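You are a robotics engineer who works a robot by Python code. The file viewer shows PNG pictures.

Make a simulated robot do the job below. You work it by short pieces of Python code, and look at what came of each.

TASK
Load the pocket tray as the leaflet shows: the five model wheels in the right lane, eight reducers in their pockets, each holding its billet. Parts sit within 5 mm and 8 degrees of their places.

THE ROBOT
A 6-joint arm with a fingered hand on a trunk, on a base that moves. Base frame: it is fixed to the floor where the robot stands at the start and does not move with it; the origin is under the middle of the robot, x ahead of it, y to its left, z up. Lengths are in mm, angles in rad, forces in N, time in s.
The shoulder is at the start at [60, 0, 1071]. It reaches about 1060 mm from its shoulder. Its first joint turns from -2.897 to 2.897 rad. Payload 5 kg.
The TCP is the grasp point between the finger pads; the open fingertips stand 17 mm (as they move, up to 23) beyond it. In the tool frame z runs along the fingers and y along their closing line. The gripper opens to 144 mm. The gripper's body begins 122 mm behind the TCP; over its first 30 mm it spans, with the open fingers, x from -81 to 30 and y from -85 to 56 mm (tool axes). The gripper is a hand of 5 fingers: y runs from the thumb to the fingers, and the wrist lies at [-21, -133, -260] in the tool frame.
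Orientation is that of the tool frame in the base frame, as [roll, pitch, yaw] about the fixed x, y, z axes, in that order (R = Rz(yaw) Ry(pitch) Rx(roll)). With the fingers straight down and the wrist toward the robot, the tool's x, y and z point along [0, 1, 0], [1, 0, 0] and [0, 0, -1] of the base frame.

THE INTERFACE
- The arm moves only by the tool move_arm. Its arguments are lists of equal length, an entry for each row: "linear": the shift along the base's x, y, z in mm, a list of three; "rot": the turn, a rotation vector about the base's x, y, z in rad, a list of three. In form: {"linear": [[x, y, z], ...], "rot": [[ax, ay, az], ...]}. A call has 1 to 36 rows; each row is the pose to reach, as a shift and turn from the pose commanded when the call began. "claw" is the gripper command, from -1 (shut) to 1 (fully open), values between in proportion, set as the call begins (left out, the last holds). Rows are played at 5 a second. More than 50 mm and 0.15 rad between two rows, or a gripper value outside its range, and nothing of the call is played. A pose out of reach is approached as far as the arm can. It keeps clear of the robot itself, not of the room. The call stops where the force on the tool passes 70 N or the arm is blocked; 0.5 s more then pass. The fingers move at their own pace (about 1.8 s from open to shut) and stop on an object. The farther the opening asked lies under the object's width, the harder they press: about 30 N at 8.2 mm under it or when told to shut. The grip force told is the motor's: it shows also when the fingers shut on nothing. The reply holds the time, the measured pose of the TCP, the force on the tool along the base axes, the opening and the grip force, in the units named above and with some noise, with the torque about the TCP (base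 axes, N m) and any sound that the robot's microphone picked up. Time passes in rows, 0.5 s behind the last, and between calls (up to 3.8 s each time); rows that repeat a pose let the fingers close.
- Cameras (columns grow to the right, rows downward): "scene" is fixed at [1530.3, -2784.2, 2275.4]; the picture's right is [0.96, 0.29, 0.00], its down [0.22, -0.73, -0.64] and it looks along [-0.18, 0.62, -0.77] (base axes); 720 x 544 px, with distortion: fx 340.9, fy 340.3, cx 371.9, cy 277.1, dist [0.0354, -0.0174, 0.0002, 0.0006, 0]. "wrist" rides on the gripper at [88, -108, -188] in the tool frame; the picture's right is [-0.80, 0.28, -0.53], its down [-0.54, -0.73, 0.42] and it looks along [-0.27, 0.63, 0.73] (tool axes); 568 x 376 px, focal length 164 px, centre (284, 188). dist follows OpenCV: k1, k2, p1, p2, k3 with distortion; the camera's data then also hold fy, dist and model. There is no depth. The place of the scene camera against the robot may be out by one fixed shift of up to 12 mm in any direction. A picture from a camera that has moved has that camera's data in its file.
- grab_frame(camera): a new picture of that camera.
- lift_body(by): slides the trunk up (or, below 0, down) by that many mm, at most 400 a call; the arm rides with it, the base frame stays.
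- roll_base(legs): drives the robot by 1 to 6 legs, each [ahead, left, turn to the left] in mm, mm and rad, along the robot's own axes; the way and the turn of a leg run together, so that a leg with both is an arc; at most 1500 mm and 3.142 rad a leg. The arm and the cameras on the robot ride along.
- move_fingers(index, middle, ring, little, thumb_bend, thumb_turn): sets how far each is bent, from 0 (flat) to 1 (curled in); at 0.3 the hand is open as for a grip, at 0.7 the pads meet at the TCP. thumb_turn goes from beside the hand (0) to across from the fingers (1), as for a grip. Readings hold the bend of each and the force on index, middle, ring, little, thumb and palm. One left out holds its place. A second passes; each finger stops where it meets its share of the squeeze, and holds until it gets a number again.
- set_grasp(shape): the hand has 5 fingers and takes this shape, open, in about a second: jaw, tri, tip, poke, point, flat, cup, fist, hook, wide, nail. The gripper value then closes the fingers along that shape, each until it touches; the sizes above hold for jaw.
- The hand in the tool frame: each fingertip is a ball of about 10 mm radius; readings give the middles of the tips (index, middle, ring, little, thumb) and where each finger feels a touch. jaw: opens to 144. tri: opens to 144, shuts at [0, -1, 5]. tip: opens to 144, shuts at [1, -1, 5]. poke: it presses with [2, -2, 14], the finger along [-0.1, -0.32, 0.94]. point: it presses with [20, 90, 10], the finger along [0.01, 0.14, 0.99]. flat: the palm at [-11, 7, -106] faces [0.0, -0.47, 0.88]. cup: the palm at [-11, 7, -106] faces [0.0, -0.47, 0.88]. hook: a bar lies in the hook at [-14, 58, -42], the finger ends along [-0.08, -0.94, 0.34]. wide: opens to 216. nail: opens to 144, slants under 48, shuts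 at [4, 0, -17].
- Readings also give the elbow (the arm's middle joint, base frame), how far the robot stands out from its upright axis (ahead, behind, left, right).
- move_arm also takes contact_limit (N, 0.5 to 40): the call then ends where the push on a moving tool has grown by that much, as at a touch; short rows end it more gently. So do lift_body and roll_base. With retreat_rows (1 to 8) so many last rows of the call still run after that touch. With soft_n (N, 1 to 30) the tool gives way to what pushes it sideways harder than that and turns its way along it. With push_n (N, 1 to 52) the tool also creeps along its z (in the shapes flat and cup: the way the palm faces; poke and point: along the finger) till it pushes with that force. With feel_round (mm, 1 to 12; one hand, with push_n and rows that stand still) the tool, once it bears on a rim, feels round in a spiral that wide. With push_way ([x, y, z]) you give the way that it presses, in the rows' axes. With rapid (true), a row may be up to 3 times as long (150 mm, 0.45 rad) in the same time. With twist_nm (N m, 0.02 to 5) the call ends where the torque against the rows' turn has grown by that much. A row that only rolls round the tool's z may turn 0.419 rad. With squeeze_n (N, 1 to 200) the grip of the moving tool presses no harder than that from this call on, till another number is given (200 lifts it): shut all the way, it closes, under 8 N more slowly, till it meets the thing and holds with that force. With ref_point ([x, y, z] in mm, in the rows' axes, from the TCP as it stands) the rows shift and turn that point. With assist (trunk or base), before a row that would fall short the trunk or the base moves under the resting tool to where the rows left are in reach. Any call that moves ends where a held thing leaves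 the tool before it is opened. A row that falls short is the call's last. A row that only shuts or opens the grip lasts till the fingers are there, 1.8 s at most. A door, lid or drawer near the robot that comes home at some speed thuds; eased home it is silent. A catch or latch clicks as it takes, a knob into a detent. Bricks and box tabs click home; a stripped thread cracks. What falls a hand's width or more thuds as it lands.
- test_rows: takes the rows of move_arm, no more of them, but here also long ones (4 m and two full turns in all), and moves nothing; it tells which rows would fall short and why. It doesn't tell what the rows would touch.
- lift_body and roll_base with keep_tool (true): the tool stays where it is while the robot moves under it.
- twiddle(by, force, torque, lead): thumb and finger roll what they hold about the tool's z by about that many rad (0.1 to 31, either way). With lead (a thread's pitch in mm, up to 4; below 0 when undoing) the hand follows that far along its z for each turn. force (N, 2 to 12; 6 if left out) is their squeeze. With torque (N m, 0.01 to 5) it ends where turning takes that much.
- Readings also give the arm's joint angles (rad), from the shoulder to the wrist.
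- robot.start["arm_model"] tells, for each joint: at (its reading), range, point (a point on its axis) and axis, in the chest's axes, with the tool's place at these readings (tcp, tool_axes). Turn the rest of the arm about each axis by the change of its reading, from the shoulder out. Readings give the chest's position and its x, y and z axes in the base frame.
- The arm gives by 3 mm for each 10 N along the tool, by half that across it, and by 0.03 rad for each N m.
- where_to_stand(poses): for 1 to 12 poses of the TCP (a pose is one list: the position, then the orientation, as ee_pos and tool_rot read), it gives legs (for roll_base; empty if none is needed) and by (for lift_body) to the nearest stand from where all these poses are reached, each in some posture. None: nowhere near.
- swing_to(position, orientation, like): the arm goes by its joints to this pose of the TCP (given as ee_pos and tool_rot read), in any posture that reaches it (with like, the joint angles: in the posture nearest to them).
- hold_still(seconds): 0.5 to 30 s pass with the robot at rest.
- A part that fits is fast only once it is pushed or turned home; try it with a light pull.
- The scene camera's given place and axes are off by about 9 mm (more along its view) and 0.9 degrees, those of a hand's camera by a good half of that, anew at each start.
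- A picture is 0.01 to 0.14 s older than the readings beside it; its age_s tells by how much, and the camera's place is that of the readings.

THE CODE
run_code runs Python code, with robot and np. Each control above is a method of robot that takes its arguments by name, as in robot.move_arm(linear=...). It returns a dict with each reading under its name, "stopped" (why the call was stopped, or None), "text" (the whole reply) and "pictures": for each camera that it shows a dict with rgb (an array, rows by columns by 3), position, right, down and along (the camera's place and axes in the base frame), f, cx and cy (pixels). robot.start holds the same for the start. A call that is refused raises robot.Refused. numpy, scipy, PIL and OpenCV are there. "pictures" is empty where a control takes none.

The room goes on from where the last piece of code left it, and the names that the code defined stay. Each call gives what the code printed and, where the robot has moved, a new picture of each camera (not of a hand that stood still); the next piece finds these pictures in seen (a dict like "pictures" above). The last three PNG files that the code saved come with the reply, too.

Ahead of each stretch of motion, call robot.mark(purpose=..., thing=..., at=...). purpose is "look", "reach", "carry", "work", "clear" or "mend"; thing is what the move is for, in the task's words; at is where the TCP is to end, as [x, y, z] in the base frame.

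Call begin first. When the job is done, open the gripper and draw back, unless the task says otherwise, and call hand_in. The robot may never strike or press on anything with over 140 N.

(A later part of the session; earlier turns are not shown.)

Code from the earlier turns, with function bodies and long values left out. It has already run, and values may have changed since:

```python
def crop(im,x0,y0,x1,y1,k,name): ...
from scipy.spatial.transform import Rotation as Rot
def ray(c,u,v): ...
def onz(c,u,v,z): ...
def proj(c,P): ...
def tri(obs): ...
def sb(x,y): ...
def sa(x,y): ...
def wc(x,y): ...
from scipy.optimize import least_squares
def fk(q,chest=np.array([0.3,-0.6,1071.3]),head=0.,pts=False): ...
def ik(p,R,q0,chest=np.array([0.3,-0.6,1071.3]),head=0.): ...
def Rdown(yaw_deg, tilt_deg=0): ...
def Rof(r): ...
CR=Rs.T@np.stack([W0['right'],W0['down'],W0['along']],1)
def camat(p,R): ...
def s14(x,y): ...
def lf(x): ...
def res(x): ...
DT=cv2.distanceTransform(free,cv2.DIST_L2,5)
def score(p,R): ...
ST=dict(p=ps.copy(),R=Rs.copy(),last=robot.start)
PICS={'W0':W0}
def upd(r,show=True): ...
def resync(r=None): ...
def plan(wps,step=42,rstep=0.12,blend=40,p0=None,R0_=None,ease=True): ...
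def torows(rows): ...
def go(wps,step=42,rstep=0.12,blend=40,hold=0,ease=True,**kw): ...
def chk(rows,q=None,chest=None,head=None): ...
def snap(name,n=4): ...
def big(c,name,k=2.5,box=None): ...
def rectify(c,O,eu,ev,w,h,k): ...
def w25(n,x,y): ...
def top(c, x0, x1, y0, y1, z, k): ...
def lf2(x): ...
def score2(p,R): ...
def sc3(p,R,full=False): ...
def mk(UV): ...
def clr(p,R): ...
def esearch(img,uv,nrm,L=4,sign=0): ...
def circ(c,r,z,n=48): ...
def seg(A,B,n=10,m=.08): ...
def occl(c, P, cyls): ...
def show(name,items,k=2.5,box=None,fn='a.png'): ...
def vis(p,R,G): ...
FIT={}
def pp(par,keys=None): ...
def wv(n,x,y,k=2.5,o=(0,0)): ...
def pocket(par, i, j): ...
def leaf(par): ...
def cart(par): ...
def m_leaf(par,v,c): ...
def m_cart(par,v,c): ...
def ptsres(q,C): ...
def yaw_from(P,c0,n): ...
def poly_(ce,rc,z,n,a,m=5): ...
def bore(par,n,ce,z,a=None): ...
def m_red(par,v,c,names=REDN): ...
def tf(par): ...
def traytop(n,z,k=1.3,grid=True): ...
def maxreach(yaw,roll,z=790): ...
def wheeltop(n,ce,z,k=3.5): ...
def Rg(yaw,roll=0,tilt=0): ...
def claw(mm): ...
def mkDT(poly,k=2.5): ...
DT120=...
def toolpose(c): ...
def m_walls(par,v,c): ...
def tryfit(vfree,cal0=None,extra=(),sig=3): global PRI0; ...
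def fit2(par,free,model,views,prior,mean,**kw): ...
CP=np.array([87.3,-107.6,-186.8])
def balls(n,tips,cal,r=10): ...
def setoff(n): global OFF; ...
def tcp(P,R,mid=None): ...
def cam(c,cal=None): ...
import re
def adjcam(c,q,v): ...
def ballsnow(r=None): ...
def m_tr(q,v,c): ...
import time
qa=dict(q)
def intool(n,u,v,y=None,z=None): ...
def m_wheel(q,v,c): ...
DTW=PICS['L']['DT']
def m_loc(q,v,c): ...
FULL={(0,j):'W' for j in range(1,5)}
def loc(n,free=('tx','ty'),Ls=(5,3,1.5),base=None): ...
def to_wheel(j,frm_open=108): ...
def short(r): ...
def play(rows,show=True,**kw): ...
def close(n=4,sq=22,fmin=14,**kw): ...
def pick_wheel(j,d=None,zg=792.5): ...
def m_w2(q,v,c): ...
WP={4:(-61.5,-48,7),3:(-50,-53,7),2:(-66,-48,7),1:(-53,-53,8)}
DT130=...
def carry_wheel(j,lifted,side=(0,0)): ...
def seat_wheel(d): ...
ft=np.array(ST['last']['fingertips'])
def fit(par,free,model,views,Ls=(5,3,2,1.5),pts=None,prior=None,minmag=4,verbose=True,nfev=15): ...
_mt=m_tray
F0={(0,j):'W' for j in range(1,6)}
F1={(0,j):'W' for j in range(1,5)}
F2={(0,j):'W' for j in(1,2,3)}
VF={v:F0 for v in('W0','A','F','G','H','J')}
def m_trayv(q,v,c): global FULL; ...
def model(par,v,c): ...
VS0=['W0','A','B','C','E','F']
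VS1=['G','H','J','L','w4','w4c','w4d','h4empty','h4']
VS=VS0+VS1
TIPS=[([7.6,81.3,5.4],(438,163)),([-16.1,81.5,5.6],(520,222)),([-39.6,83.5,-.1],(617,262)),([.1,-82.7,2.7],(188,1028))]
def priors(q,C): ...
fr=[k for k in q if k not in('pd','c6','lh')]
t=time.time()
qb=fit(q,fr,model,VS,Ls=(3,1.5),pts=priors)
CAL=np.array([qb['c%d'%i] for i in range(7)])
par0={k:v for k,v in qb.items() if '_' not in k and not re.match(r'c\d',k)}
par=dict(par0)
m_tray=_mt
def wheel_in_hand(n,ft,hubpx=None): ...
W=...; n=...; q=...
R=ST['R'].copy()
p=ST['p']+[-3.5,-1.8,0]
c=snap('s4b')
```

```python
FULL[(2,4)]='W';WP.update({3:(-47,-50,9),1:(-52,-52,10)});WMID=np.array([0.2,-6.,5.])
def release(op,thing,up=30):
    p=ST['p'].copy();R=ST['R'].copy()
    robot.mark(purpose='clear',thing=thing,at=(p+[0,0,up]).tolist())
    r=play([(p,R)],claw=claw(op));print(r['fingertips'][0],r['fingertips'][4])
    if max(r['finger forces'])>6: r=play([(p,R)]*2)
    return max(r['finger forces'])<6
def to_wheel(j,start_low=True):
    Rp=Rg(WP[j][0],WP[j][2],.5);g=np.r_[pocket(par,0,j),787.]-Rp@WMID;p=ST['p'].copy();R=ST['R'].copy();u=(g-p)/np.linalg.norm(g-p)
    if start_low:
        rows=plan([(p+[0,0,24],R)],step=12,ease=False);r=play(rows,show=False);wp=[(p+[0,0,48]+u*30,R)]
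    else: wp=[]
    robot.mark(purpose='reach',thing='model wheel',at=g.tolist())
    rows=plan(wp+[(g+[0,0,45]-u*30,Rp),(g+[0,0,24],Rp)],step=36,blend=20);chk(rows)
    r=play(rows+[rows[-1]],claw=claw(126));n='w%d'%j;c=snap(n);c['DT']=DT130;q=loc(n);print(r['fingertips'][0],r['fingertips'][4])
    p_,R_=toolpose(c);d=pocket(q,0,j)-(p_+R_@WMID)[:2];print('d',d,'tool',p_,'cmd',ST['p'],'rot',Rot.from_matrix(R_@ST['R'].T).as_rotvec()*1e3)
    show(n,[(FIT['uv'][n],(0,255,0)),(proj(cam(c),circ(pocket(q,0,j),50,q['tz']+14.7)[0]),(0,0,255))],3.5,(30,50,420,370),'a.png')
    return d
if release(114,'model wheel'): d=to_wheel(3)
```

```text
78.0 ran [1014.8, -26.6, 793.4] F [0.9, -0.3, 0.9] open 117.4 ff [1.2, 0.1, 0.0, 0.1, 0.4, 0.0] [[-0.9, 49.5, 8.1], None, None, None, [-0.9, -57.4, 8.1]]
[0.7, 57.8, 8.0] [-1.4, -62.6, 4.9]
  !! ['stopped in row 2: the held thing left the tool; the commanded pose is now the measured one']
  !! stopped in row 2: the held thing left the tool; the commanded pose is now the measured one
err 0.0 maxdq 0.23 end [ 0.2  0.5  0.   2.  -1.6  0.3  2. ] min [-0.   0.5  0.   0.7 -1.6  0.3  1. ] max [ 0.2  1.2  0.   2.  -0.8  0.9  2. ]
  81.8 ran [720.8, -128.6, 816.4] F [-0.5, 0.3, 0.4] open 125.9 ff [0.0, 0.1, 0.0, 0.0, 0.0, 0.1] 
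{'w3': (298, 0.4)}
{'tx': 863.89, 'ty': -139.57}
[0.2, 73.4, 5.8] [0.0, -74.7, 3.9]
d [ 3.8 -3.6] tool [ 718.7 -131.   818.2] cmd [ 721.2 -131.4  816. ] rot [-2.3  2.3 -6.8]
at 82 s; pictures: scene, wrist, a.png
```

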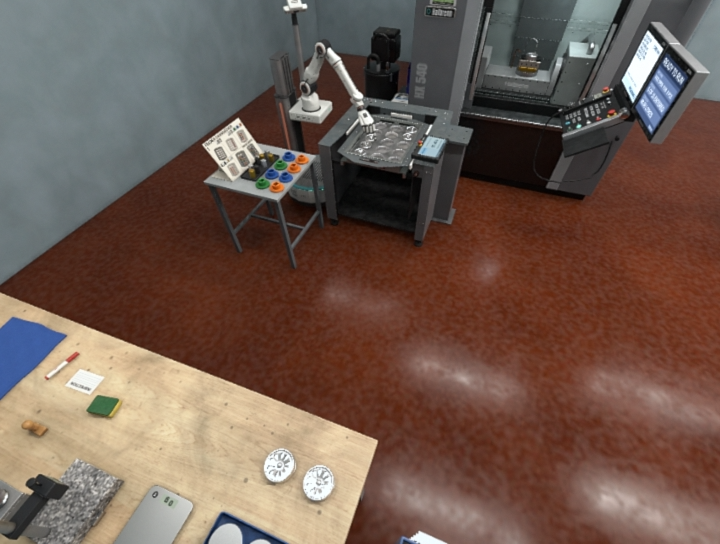

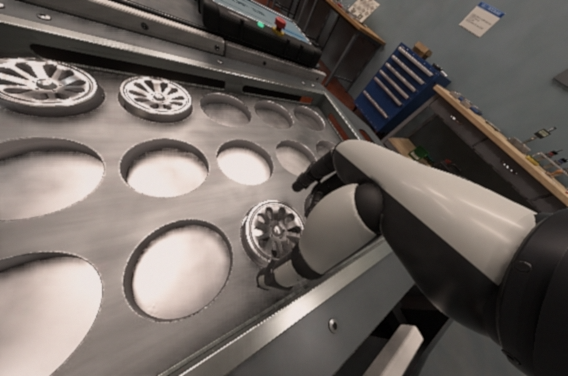

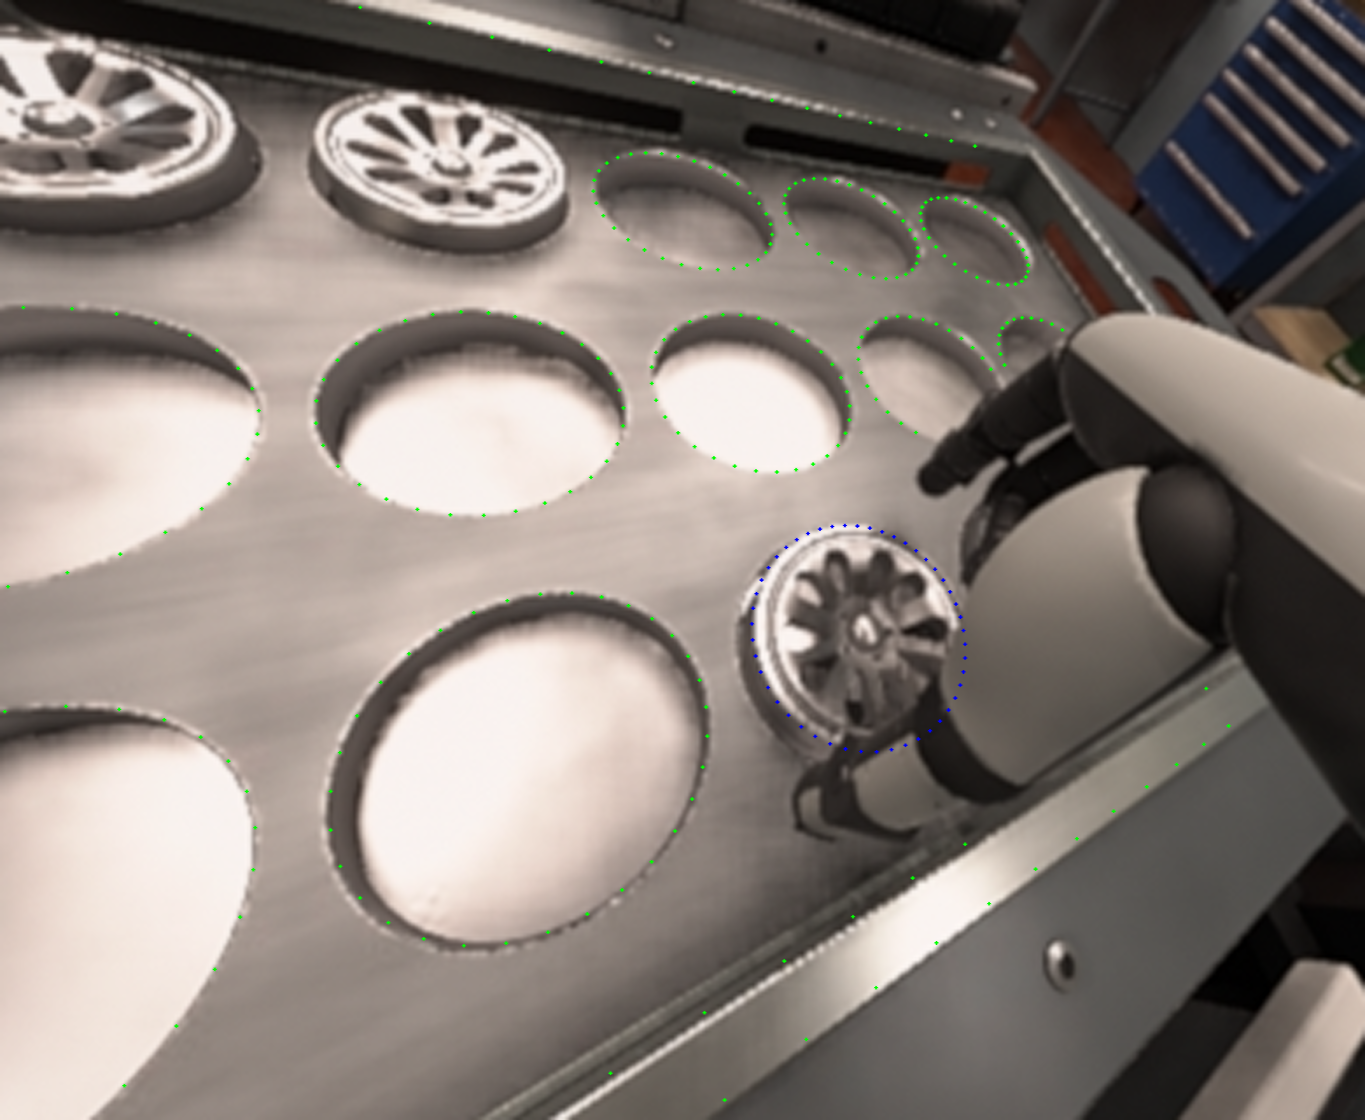

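```python
def grip_wheel(j,h=17.4):
    n='w%d'%j;q=loc(n,('tx','ty','tz'));p_,R_=toolpose(PICS[n]);tz=(q['tz']+par['tz'])/2
    q=loc(n,base=dict(par,tz=tz));d=pocket(q,0,j)-(p_+R_@WMID)[:2];dz=tz+h-p_[2];print('d',d,dz)
    R=ST['R'].copy();p=ST['p']+np.r_[d,0]
    r=play(plan([(p+[0,0,-6],R),(p+[0,0,dz],R)],step=4.5,ease=False,blend=2),contact_limit=2.5);print(r['fingertips'][0],r['fingertips'][4])
    if r['ee_pos'][2]>795.5: print('high');return None
    p=ST['p']+[0,0,.8 if r['stopped'] else 0];R=ST['R'].copy()
    r=play([(p,R)]*5,claw=-1,squeeze_n=30)
    if min(r['finger forces'][0],r['finger forces'][4])<20: r=play([(p,R)]*4)
    print(r['fingertips'][0],r['fingertips'][4])
    if min(r['finger forces'][0],r['finger forces'][4])<18: print('weak');return None
    F=np.array(r['wrist_force']);s=np.r_[np.where(np.abs(F[:2])>1.5,F[:2]*.2,0),0]
    robot.mark(purpose='carry',thing='model wheel',at=np.r_[pocket(par,2,j),792].tolist())
    r=play([(p+s+[0,0,z],R) for z in(.8,1.8,3,4.5,6.5,6.5)])
    if r['stopped'] or r['wrist_force'][2]>-6: print('no weight');return None
    F=np.array(r['wrist_force']);return np.where(np.abs(F[:2])>1.5,F[:2]*.25,0)
def wheel_fit(n,ft):
    # top rim (outer edge) with the centre on the pinch plane and a free swing about the pinch line
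    c=PICS[n];p_,R_=toolpose(c);ym=(ft[0][1]+ft[4][1])/2+.4;up=R_.T@[0,0,1.]
    def geo(q):
        nz=Rot.from_rotvec([0,np.radians(q['sw']),0]).apply(up);e1=np.cross([0,1.,0],nz);e1/=np.linalg.norm(e1);e2=np.cross(nz,e1)
        return np.array([q['x'],ym,q['z']]),nz,e1,e2
    def m(q,v,cc):
        C,nz,e1,e2=geo(q);a=np.arange(60)*np.pi/30;P=C+50.2*(np.cos(a)[:,None]*e1+np.sin(a)[:,None]*e2);T=-np.sin(a)[:,None]*e1+np.cos(a)[:,None]*e2
        return [(p_+P@R_.T,T@R_.T,True,1.)]
    s=c['DT'];c['DT']=DTW;q=fit(dict(x=1.,z=2.5,sw=0.),['x','z','sw'],m,[n],Ls=(2,1.2),prior=dict(sw=3,z=2,x=3));c['DT']=s
    C,nz,e1,e2=geo(q);pp(q);return p_+R_@(C-17*nz)
def carry_wheel(j,lifted,side=(0,0)):
    pick=ST['p']-[0,0,lifted];Rp=ST['R'].copy();Rq=Rg(WP[j][1],WP[j][2],0.5);O_,ex,ey=tf(par);s=np.r_[side,0]
    ft=np.array(ST['last']['fingertips']);wm=np.array([0,(ft[0,1]+ft[4,1])/2+.3,5.])
    hov=pick+s+Rp@wm+ex*2*par['px']+[-1.5,3,31]-Rq@wm
    rows=[(pick+s+[0,0,z],Rp) for z in(9,12,16,21,27)]
    rows+=plan([(pick+s+[0,0,42]+ex*25,Rp),(hov+[0,0,9]-ex*25,Rq),(hov,Rq)],step=26,blend=20,p0=rows[-1][0],R0_=Rp);chk(rows)
    r=play(rows+[rows[-1]]*3)
    if r['stopped']: return None
    del FULL[(0,j)]
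    n='h%d'%j;c=snap(n);c['DT']=PICS['L']['DTs'];q=loc(n)
    W=wheel_fit(n,r['fingertips']);print('wheel',W,'pocket',pocket(q,2,j),r['fingertips'][0],r['fingertips'][4])
    show(n,[(FIT['uv'][n],(0,255,0)),(proj(cam(c),circ(pocket(q,2,j),q['pr'],q['tz'])[0]),(0,0,255))]+[(proj(cam(c),circ(pocket(q,1,k),q['pr'],q['tz'])[0]),(255,0,0)) for k in range(1,6)],5,(170,150,420,376),'a.png')
    return pocket(q,2,j)-W[:2]
s=grip_wheel(3)
if s is not None: o=carry_wheel(3,6.5,s);print(o)
```

```text
{'w3': (303, 0.36)}
{'tx': 862.65, 'ty': -139.58, 'tz': 776.24}
{'w3': (301, 0.39)}
{'tx': 863.14, 'ty': -139.54}
d [ 3.1 -3.5] -25.578807200300503
  83.6 ran [723.8, -134.9, 790.1] F [-0.5, -0.4, 1.5] open 125.9 ff [0.0, 0.0, 0.0, 0.1, 0.3, 0.0] 
[0.2, 73.4, 5.8] [0.0, -74.7, 3.9]
  85.7 ran [724.7, -133.7, 793.5] F [0.2, 0.1, 2.5] open 99.7 ff [1.8, 0.0, 0.1, 0.0, 1.3, 0.0] [[-7.1, 56.3, 16.0], None, None, None, [-2.9, -66.7, 8.3]]
  87.0 ran [724.9, -132.0, 791.6] F [1.0, 0.4, 3.7] open 94.0 ff [30.1, 0.1, 0.0, 0.0, 31.8, 0.0] [[-1.2, 43.1, 6.3], None, None, None, [-0.5, -60.9, 6.1]]
[0.0, 48.2, 5.8] [0.9, -66.3, 5.9]
  88.5 ran [725.0, -135.1, 797.3] F [0.4, 0.0, -6.8] open 94.1 ff [28.7, 0.1, 0.0, 0.0, 28.7, 0.1] [[0.2, 42.9, 5.7], None, None, None, [-0.3, -57.9, 4.8]]
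err 0.0 maxdq 0.22 end [ 0.1  1.3  0.   0.5 -0.7  0.9  0.8] min [ 0.1  0.5  0.   0.5 -1.7  0.3  0.8] max [ 0.2  1.3  0.   2.  -0.7  0.9  2.1]
  93.4 ran [1014.0, -152.0, 821.2] F [-0.8, -0.4, -6.7] open 94.1 ff [28.7, 0.0, 0.1, 0.0, 28.7, 0.1] [[-0.2, 43.6, 6.0], None, None, None, [-0.6, -58.4, 4.6]]
{'h3': (86, 0.35)}
{'tx': 864.64, 'ty': -136.02}
{'h3': (30, 0.13)}
{'x': 0.71, 'z': -0.75, 'sw': 4.11}
wheel [1008.6 -144.6  806.4] pocket [1009.3 -146. ] [-0.9, 49.1, 6.4] [0.9, -66.3, 5.9]
[ 0.7 -1.5]
at 93 s; pictures: scene, wrist, a.png
```

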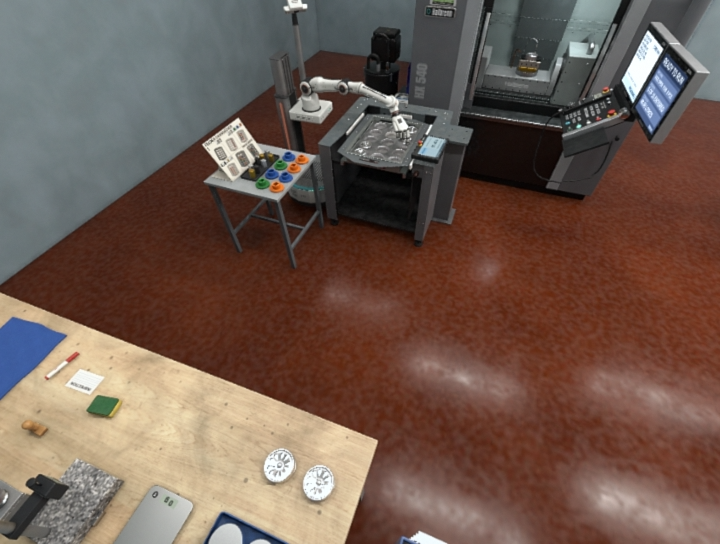

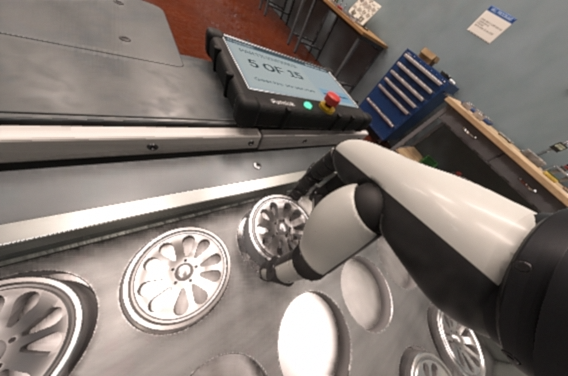

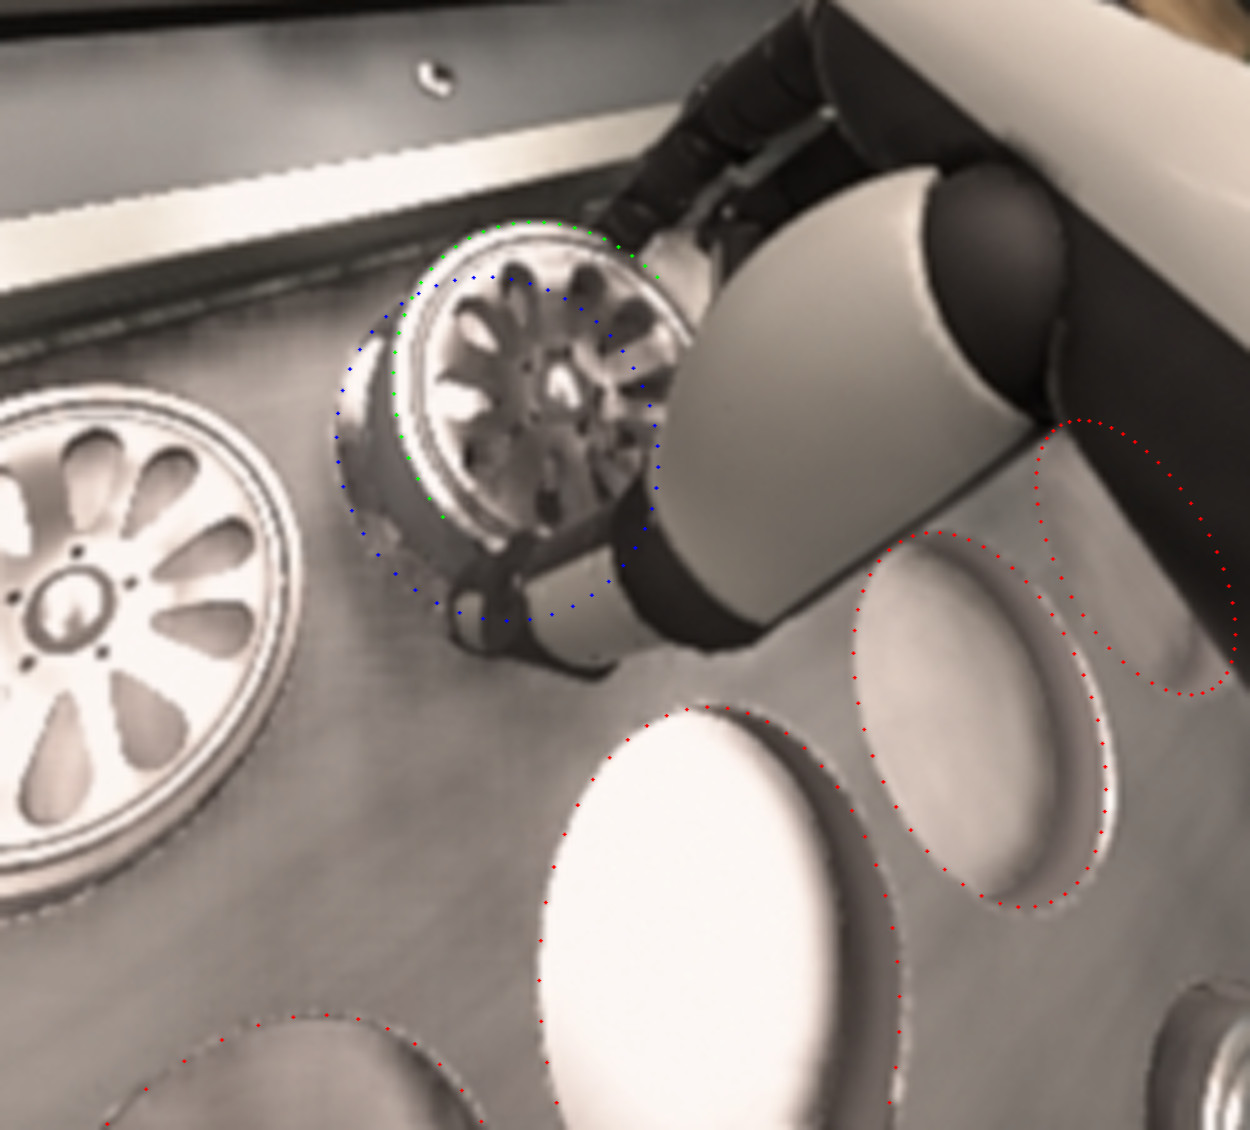

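```python
r=seat_wheel(np.array([0.4,-1.0]));c=snap('s3');big(c,'a.png',7,(210,150,360,310));print(r['ft_torque'])
```

```text
95.9 STOP [1013.5, -153.5, 792.7] F [-0.9, 0.4, -4.5] open 93.4 ff [27.8, 0.0, 0.0, 0.0, 29.4, 0.0] [[0.2, 42.3, 6.0], None, None, None, [-0.1, -59.6, 4.7]]
[0.0, -0.01, -0.02]
at 96 s; pictures: scene, wrist, a.png
```

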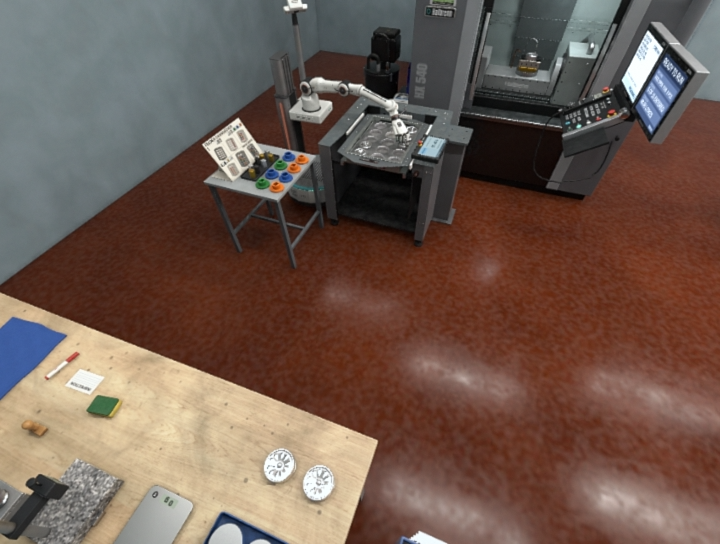

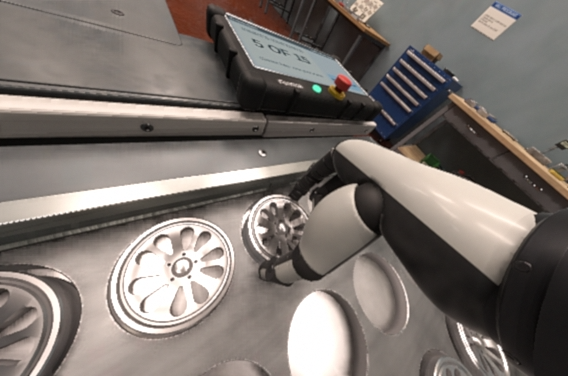

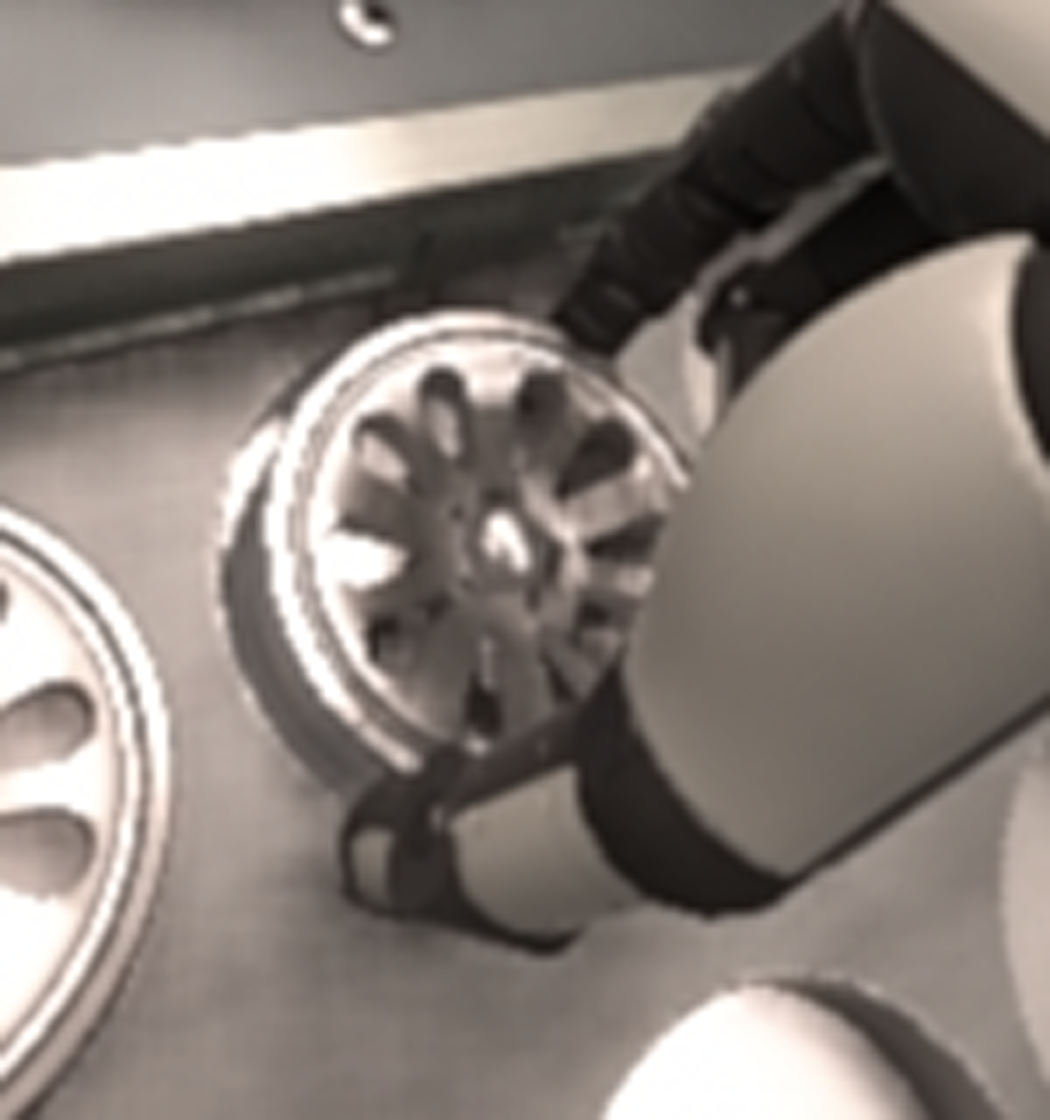

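```python
FULL[(2,3)]='W'
def let_go(op,thing):
    ok=release(op,thing);ft=np.array(ST['last']['fingertips']);R=ST['R'].copy();p=ST['p'].copy()
    return ok
if release(114,'model wheel'):
    p=ST['p'].copy();R=ST['R'].copy();s=-3.5*R[:,1];s[2]=0
    j=2;Rp=Rg(WP[j][0],WP[j][2],.5);g=np.r_[pocket(par,0,j),787.]-Rp@WMID+[17,210,75]
    rows=[(p+s+[0,0,z],R) for z in(3,12,24)]
    rows+=plan([(p+[-35,5,55],R),(g,Rp)],step=38,blend=20,p0=rows[-1][0],R0_=R);chk(rows)
    r=play(rows)
    if not r['stopped']:
        robot.mark(purpose='reach',thing='model wheel',at=(g-[17,210,75]).tolist())
        r=robot.roll_base(legs=[[-17,-210,0]]);ST['last']=r;short(r);print(r['stopped'],r['robot x, y, heading'],r['chest position'])
        c=snap('S2');c['DT']=DT120;ST['p'],ST['R']=toolpose(c);ST['p']=(ST['p']+r['ee_pos'])/2;ST['R']=Rp
        q=loc('S2',('tx','ty','tyaw'),Ls=(8,5,3,1.5));show('S2',[(FIT['uv']['S2'],(0,255,0))]);
```

```text
97.6 ran [1013.4, -153.6, 792.6] F [-1.1, -0.5, -1.2] open 116.9 ff [0.1, 0.0, 0.0, 0.1, 0.6, 0.1] [None, None, None, None, [-2.7, -63.0, 6.8]]
[-0.5, 67.5, 6.0] [-0.1, -68.7, 4.3]
err 0.0 maxdq 0.25 end [-0.1  0.4  0.   1.9 -1.2  0.8  1.8] min [-0.1  0.4  0.   0.5 -1.2  0.7  0.8] max [ 0.1  1.3  0.   1.9 -0.7  0.9  1.8]
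  101.3 ran [729.4, -44.2, 864.2] F [-0.1, 0.2, 0.0] open 116.2 ff [0.0, 0.1, 0.0, 0.1, 0.1, 0.0] 
  103.0 ran [712.2, -247.1, 864.4] F [-0.7, -0.4, -0.3] open 116.2 ff [0.0, 0.1, 0.0, 0.0, 0.0, 0.0] 
None [46.4, -181.3, 0.002] [48.5, -181.6, 1070.5]
{'S2': (242, 0.4)}
{'tx': 863.45, 'ty': -138.28, 'tyaw': -4.02}
at 103 s; pictures: scene, wrist, a.png
```

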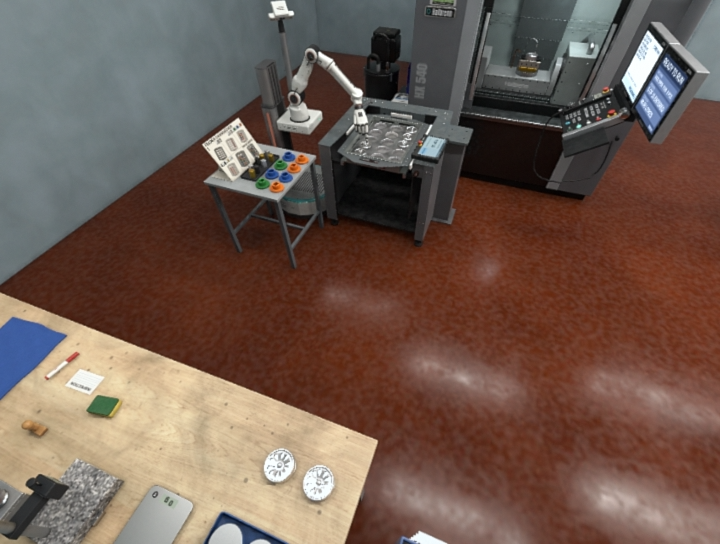

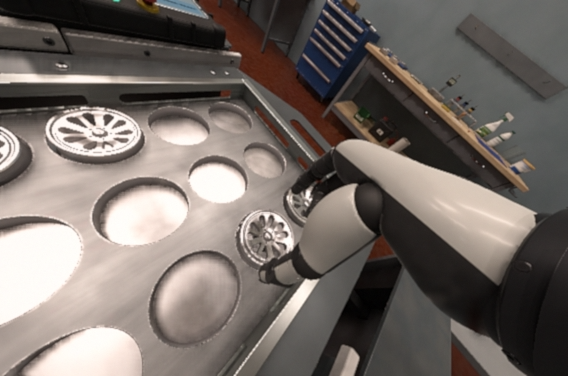

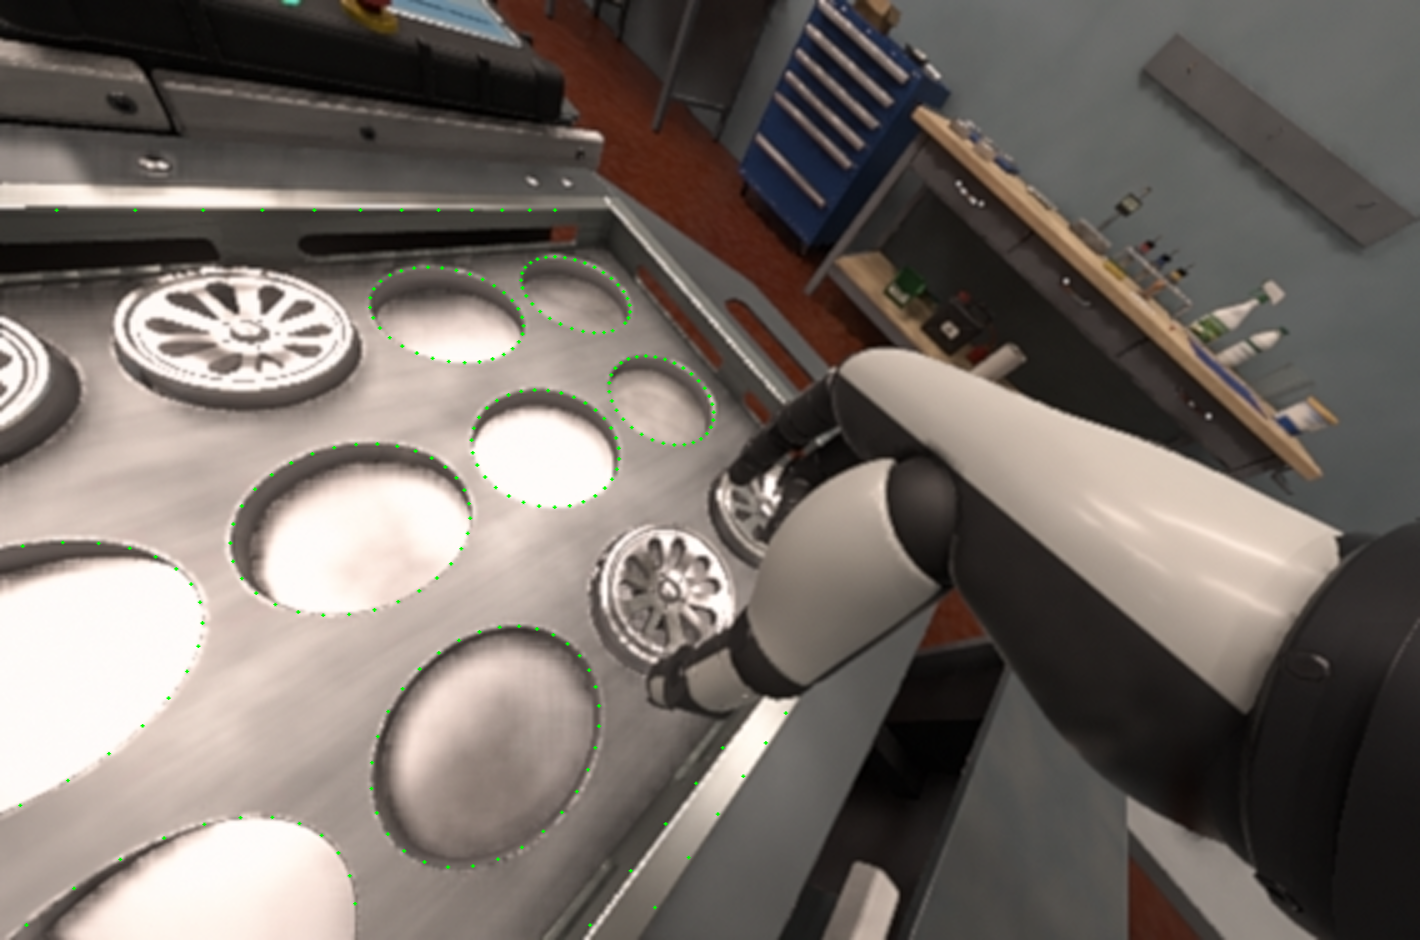

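```python
par.update(tx=863.3,ty=-138.2,tyaw=-4.0);WP[2]=(-64,-47,7);j=2
Rp=Rg(WP[j][0],WP[j][2],.5);g=np.r_[pocket(par,0,j),787.]-Rp@WMID
rows=plan([(g+[0,0,24],Rp)],step=18)
r=play(rows+[rows[-1]],claw=claw(123));n='w2';c=snap(n);c['DT']=DT130;print(r['fingertips'][0],r['fingertips'][4])
s=grip_wheel(2,17.6)
if s is not None: o=carry_wheel(2,6.5,s);print(o)
```

```text
104.2 ran [712.4, -258.5, 815.2] F [0.0, 0.0, 0.5] open 123.9 ff [0.0, 0.0, 0.0, 0.1, 0.1, 0.0] 
[-0.7, 70.2, 6.1] [0.1, -72.2, 3.9]
{'w2': (229, 0.42)}
{'tx': 864.72, 'ty': -139.27, 'tz': 774.73}
{'w2': (230, 0.42)}
{'tx': 864.81, 'ty': -139.21}
d [1.5 1.4] -24.262562732445872
  105.8 ran [714.9, -255.1, 791.0] F [-0.1, 0.6, 0.8] open 123.9 ff [0.1, 0.0, 0.1, 0.0, 0.2, 0.1] 
[-0.7, 70.2, 6.1] [0.1, -72.2, 3.9]
  108.6 ran [715.0, -254.7, 791.5] F [0.2, 0.5, 0.5] open 93.5 ff [29.8, 0.1, 0.0, 0.0, 32.0, 0.1] [[-1.2, 43.8, 5.5], None, None, None, [-0.2, -58.4, 4.6]]
[0.1, 50.7, 5.4] [-0.8, -64.9, 4.1]
  110.0 ran [713.2, -257.1, 795.1] F [0.7, -0.3, -6.0] open 93.4 ff [30.2, 0.1, 0.1, 0.0, 30.1, 0.1] [[-1.5, 44.2, 4.7], None, None, None, [1.5, -57.1, 4.9]]
err 0.0 maxdq 0.23 end [ 0.   1.3  0.   0.4 -0.8  1.   0.8] min [-0.1  0.5  0.   0.4 -1.4  0.7  0.8] max [ 0.   1.3  0.   1.9 -0.8  1.   2. ]
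  115.3 ran [1003.6, -271.0, 819.9] F [-0.5, 0.2, -7.1] open 93.3 ff [28.6, 0.0, 0.0, 0.0, 28.6, 0.1] [[-0.6, 44.2, 4.8], None, None, None, [1.9, -57.0, 4.5]]
{'h2': (76, 0.27)}
{'tx': 865.55, 'ty': -137.57}
{'h2': (30, 0.22)}
{'x': 0.54, 'z': -0.91, 'sw': 4.24}
wheel [ 997.6 -266.5  804.2] pocket [1001.6 -270.8] [-1.4, 49.2, 4.6] [1.2, -65.2, 4.2]
[ 4.  -4.3]
at 115 s; pictures: scene, wrist, a.png
```

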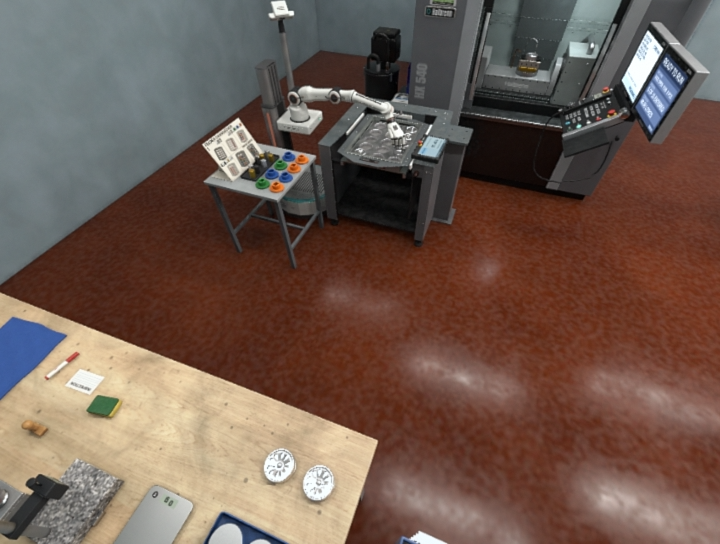

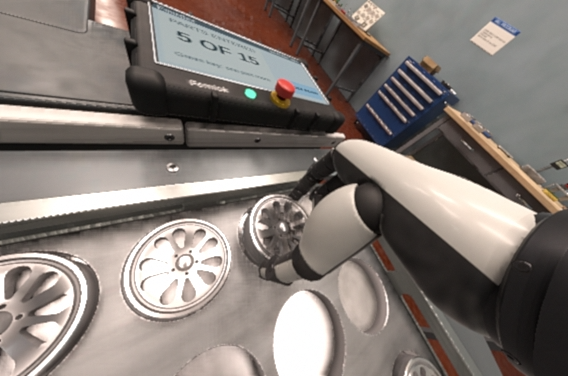

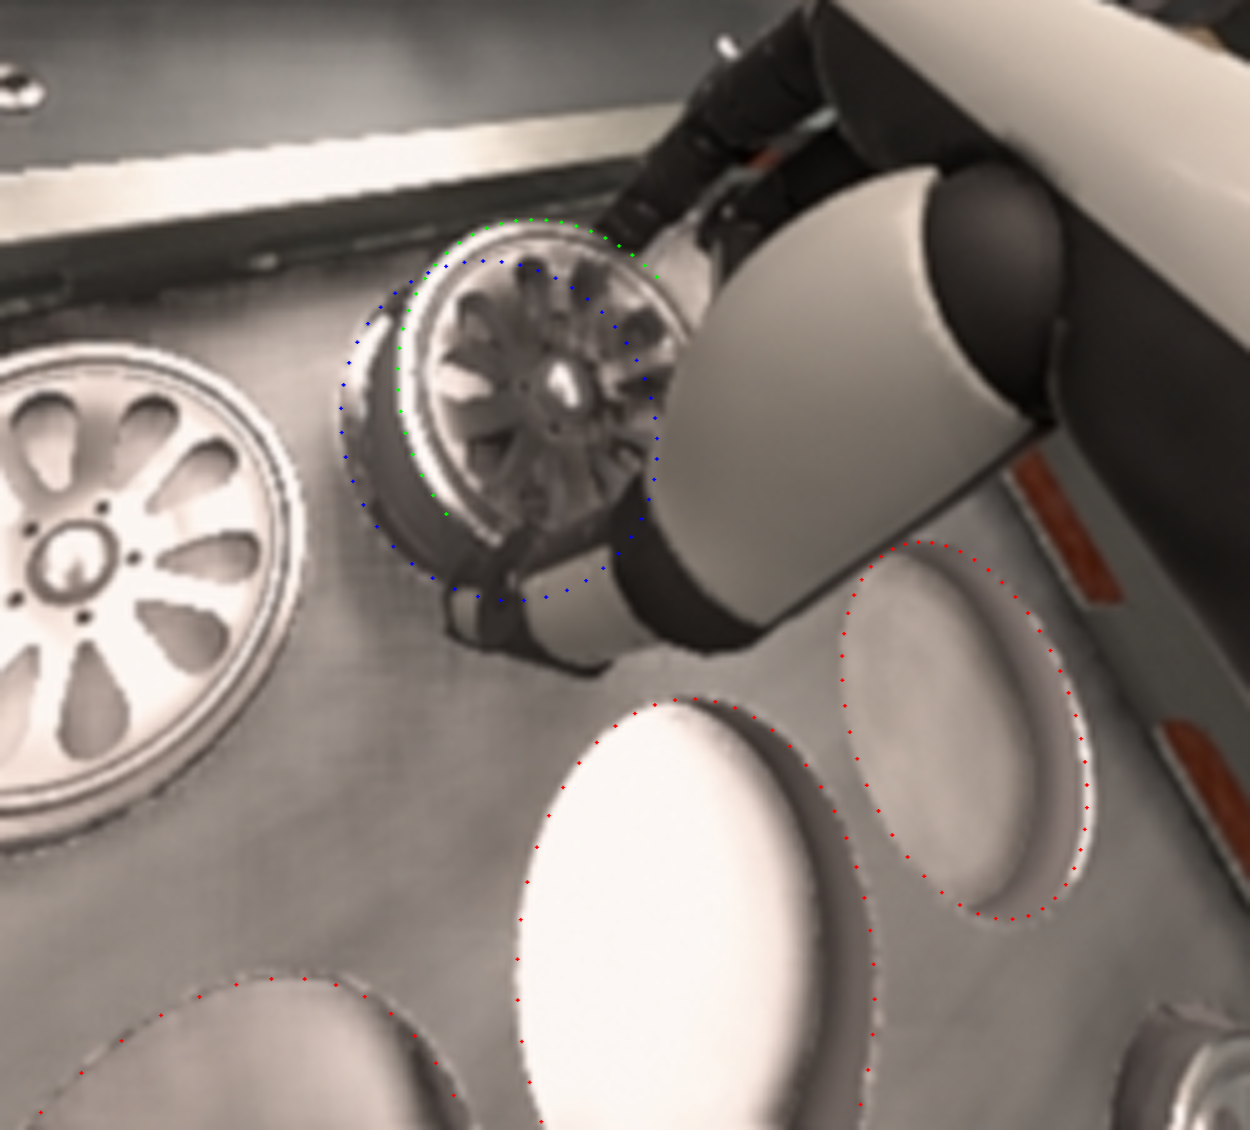

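```python
r=seat_wheel(np.array([3.5,-3.8]));c=snap('s2');big(c,'b.png',7,(210,150,360,310));print(r['ft_torque'])
def to_wheel(j):
    Rp=Rg(WP[j][0],WP[j][2],.5);g=np.r_[pocket(par,0,j),787.]-Rp@WMID;p=ST['p'].copy();R=ST['R'].copy();u=(g-p)/np.linalg.norm(g-p)
    s=-3.5*R[:,1];s[2]=0
    r=play([(p+s+[0,0,z],R) for z in(3,12,24)])
    if r['stopped']: return
    robot.mark(purpose='reach',thing='model wheel',at=g.tolist())
    rows=plan([(p+[0,0,48]+u*30,R),(g+[0,0,45]-u*30,Rp),(g+[0,0,24],Rp)],step=36,blend=20);chk(rows)
    r=play(rows+[rows[-1]],claw=claw(123));n='w%d'%j;c=snap(n);c['DT']=DT130;q=loc(n);print(r['fingertips'][0],r['fingertips'][4])
    show(n,[(FIT['uv'][n],(0,255,0)),(proj(cam(c),circ(pocket(q,0,j),50,q['tz']+14.7)[0]),(0,0,255))],3.5,(30,50,420,370),'a.png')
for yaw,roll in((-52,10),(-50,11),(-50,12)):
    for i in(0,2):
        R=Rg(yaw,roll);print(yaw,roll,ik(np.r_[pocket(par,i,1),792]+R@[0,8,0],R,[0,1,0,.8,-.6,.9,.7],np.array([48,-181,1071])))
WP[1]=(-52,-51,11)
if r['stopped'] and r['ee_pos'][2]<796:
    FULL[(2,2)]='W'
    if release(115,'model wheel'): to_wheel(1)
```

```text
116.6 STOP [1007.5, -276.0, 813.6] F [-0.8, 1.2, -4.8] open 93.3 ff [29.0, 0.0, 0.0, 0.1, 29.4, 0.0] [[-0.2, 43.8, 6.2], None, None, None, [0.0, -56.8, 5.6]]
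[0.0, 0.01, -0.01]
-52 10 (array([ 0.3,  0.5,  0. ,  2. , -1.7,  0.3,  2.1]), np.float64(7.307053565190412e-13))
-52 10 (array([ 0.2,  1.5,  0. ,  0.2, -0.7,  1. ,  0.7]), np.float64(1.6343739305399165))
-50 11 (array([ 0.3,  0.5,  0. ,  2. , -1.8,  0.2,  2.2]), np.float64(2.7747868037598815e-13))
-50 11 (array([ 0.2,  1.4,  0. ,  0.3, -0.6,  0.9,  0.7]), np.float64(5.898816939028676e-13))
-50 12 (array([ 0.3,  0.5,  0. ,  2. , -1.9,  0.2,  2.3]), np.float64(1.645583746691789e-13))
-50 12 (array([ 0.2,  1.4,  0. ,  0.4, -0.6,  0.9,  0.7]), np.float64(5.002884869969061e-13))
at 117 s; pictures: scene, wrist, b.png
```

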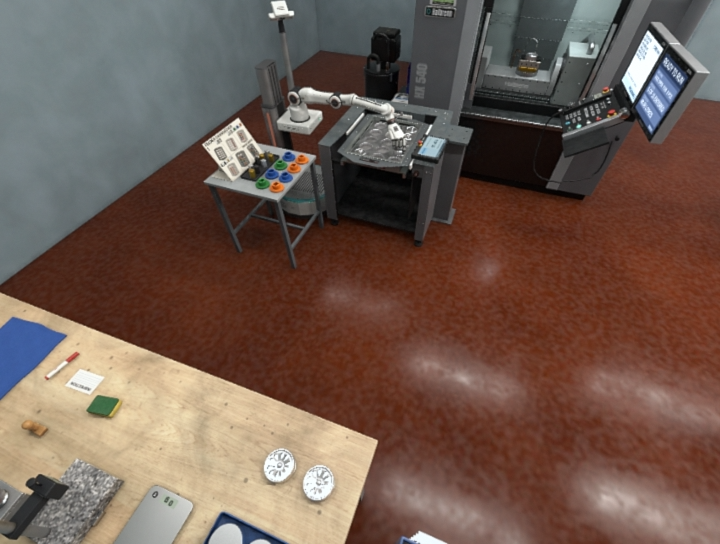

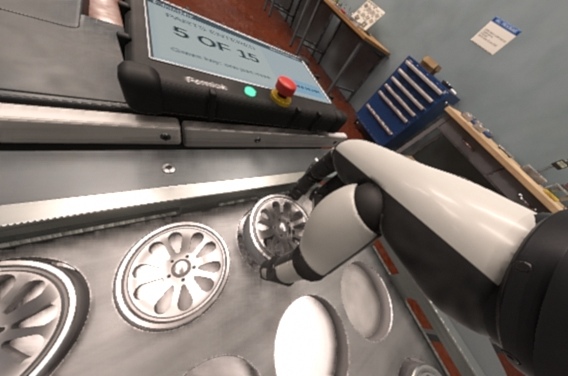

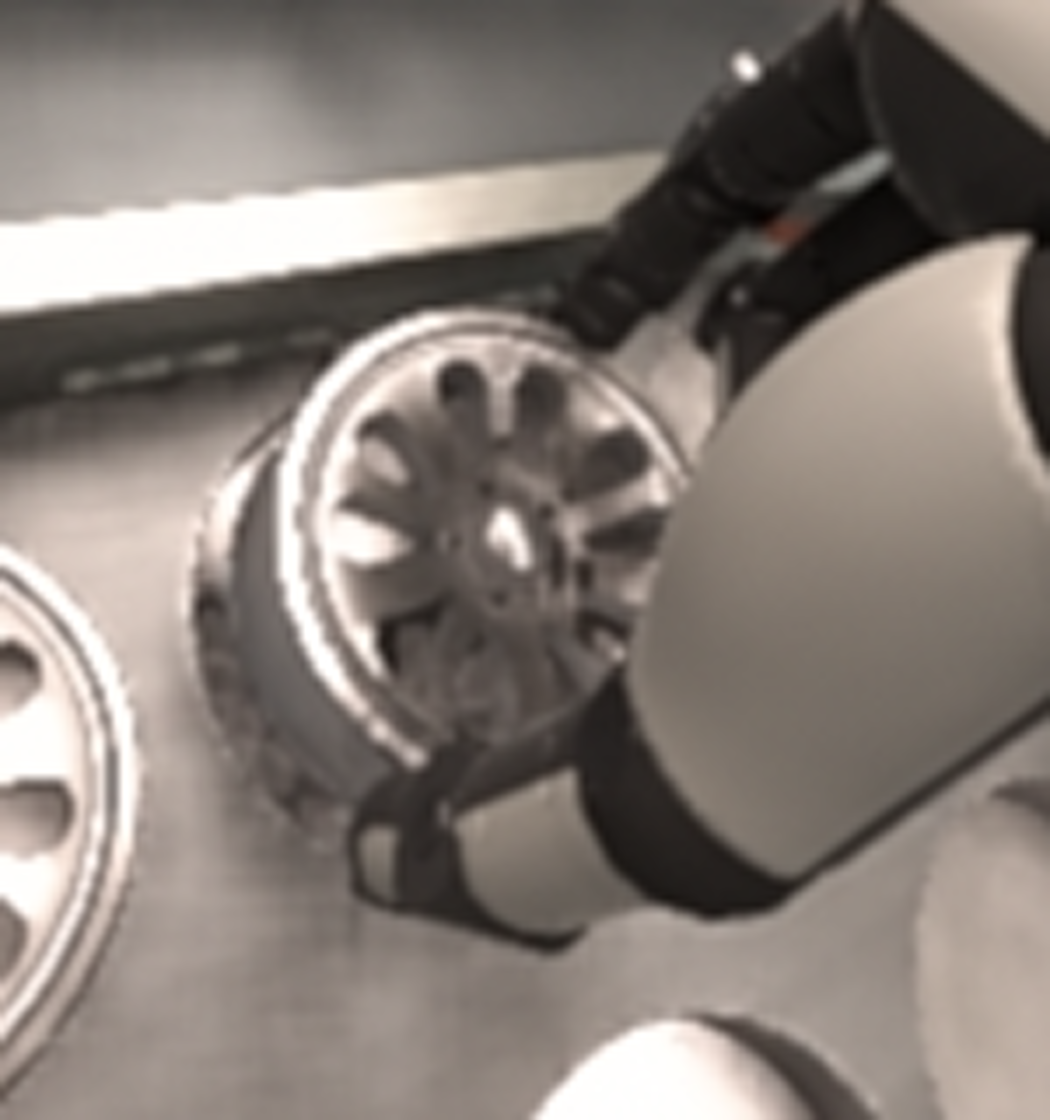

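```python
n='s2';PICS[n]['DT']=PICS['L']['DTs'];q=loc(n);W=wheel_fit(n,ST['last']['fingertips']);print(W,pocket(q,2,2)-W[:2])
h,W2=wheel_in_hand(n,ST['last']['fingertips'],(210+508/7-.4,150+541/7-.4));print(h,pocket(q,2,2)-W2[:2])
R=ST['R'].copy();p=ST['p']+[-2.0,3.2,0]
r=play([(p+[0,0,.5],R)]+plan([(p+[0,0,-26],R)],step=3.5,ease=False,p0=p),contact_limit=6);c=snap('s2b');big(c,'b.png',7,(210,150,360,310))
WP[1]=(-53,-50,12)
if r['stopped'] and r['ee_pos'][2]<796:
    FULL[(2,2)]='W'
    if release(115,'model wheel'): to_wheel(1)
```

```text
{'s2': (75, 0.3)}
{'tx': 866.23, 'ty': -137.08}
{'s2': (30, 0.22)}
{'x': 0.42, 'z': -0.32, 'sw': 4.27}
[1003.5 -270.4  797.8] [-1.2  0.1]
[ 1.4 -7.5  3.4] [-1.3  0.1]
  118.6 ran [1005.6, -271.7, 792.0] F [1.6, -0.9, -1.1] open 93.6 ff [29.9, 0.0, 0.0, 0.1, 30.9, 0.0] [[-0.5, 43.5, 6.1], None, None, None, [-1.0, -58.3, 4.7]]
at 119 s; pictures: scene, wrist, b.png
```

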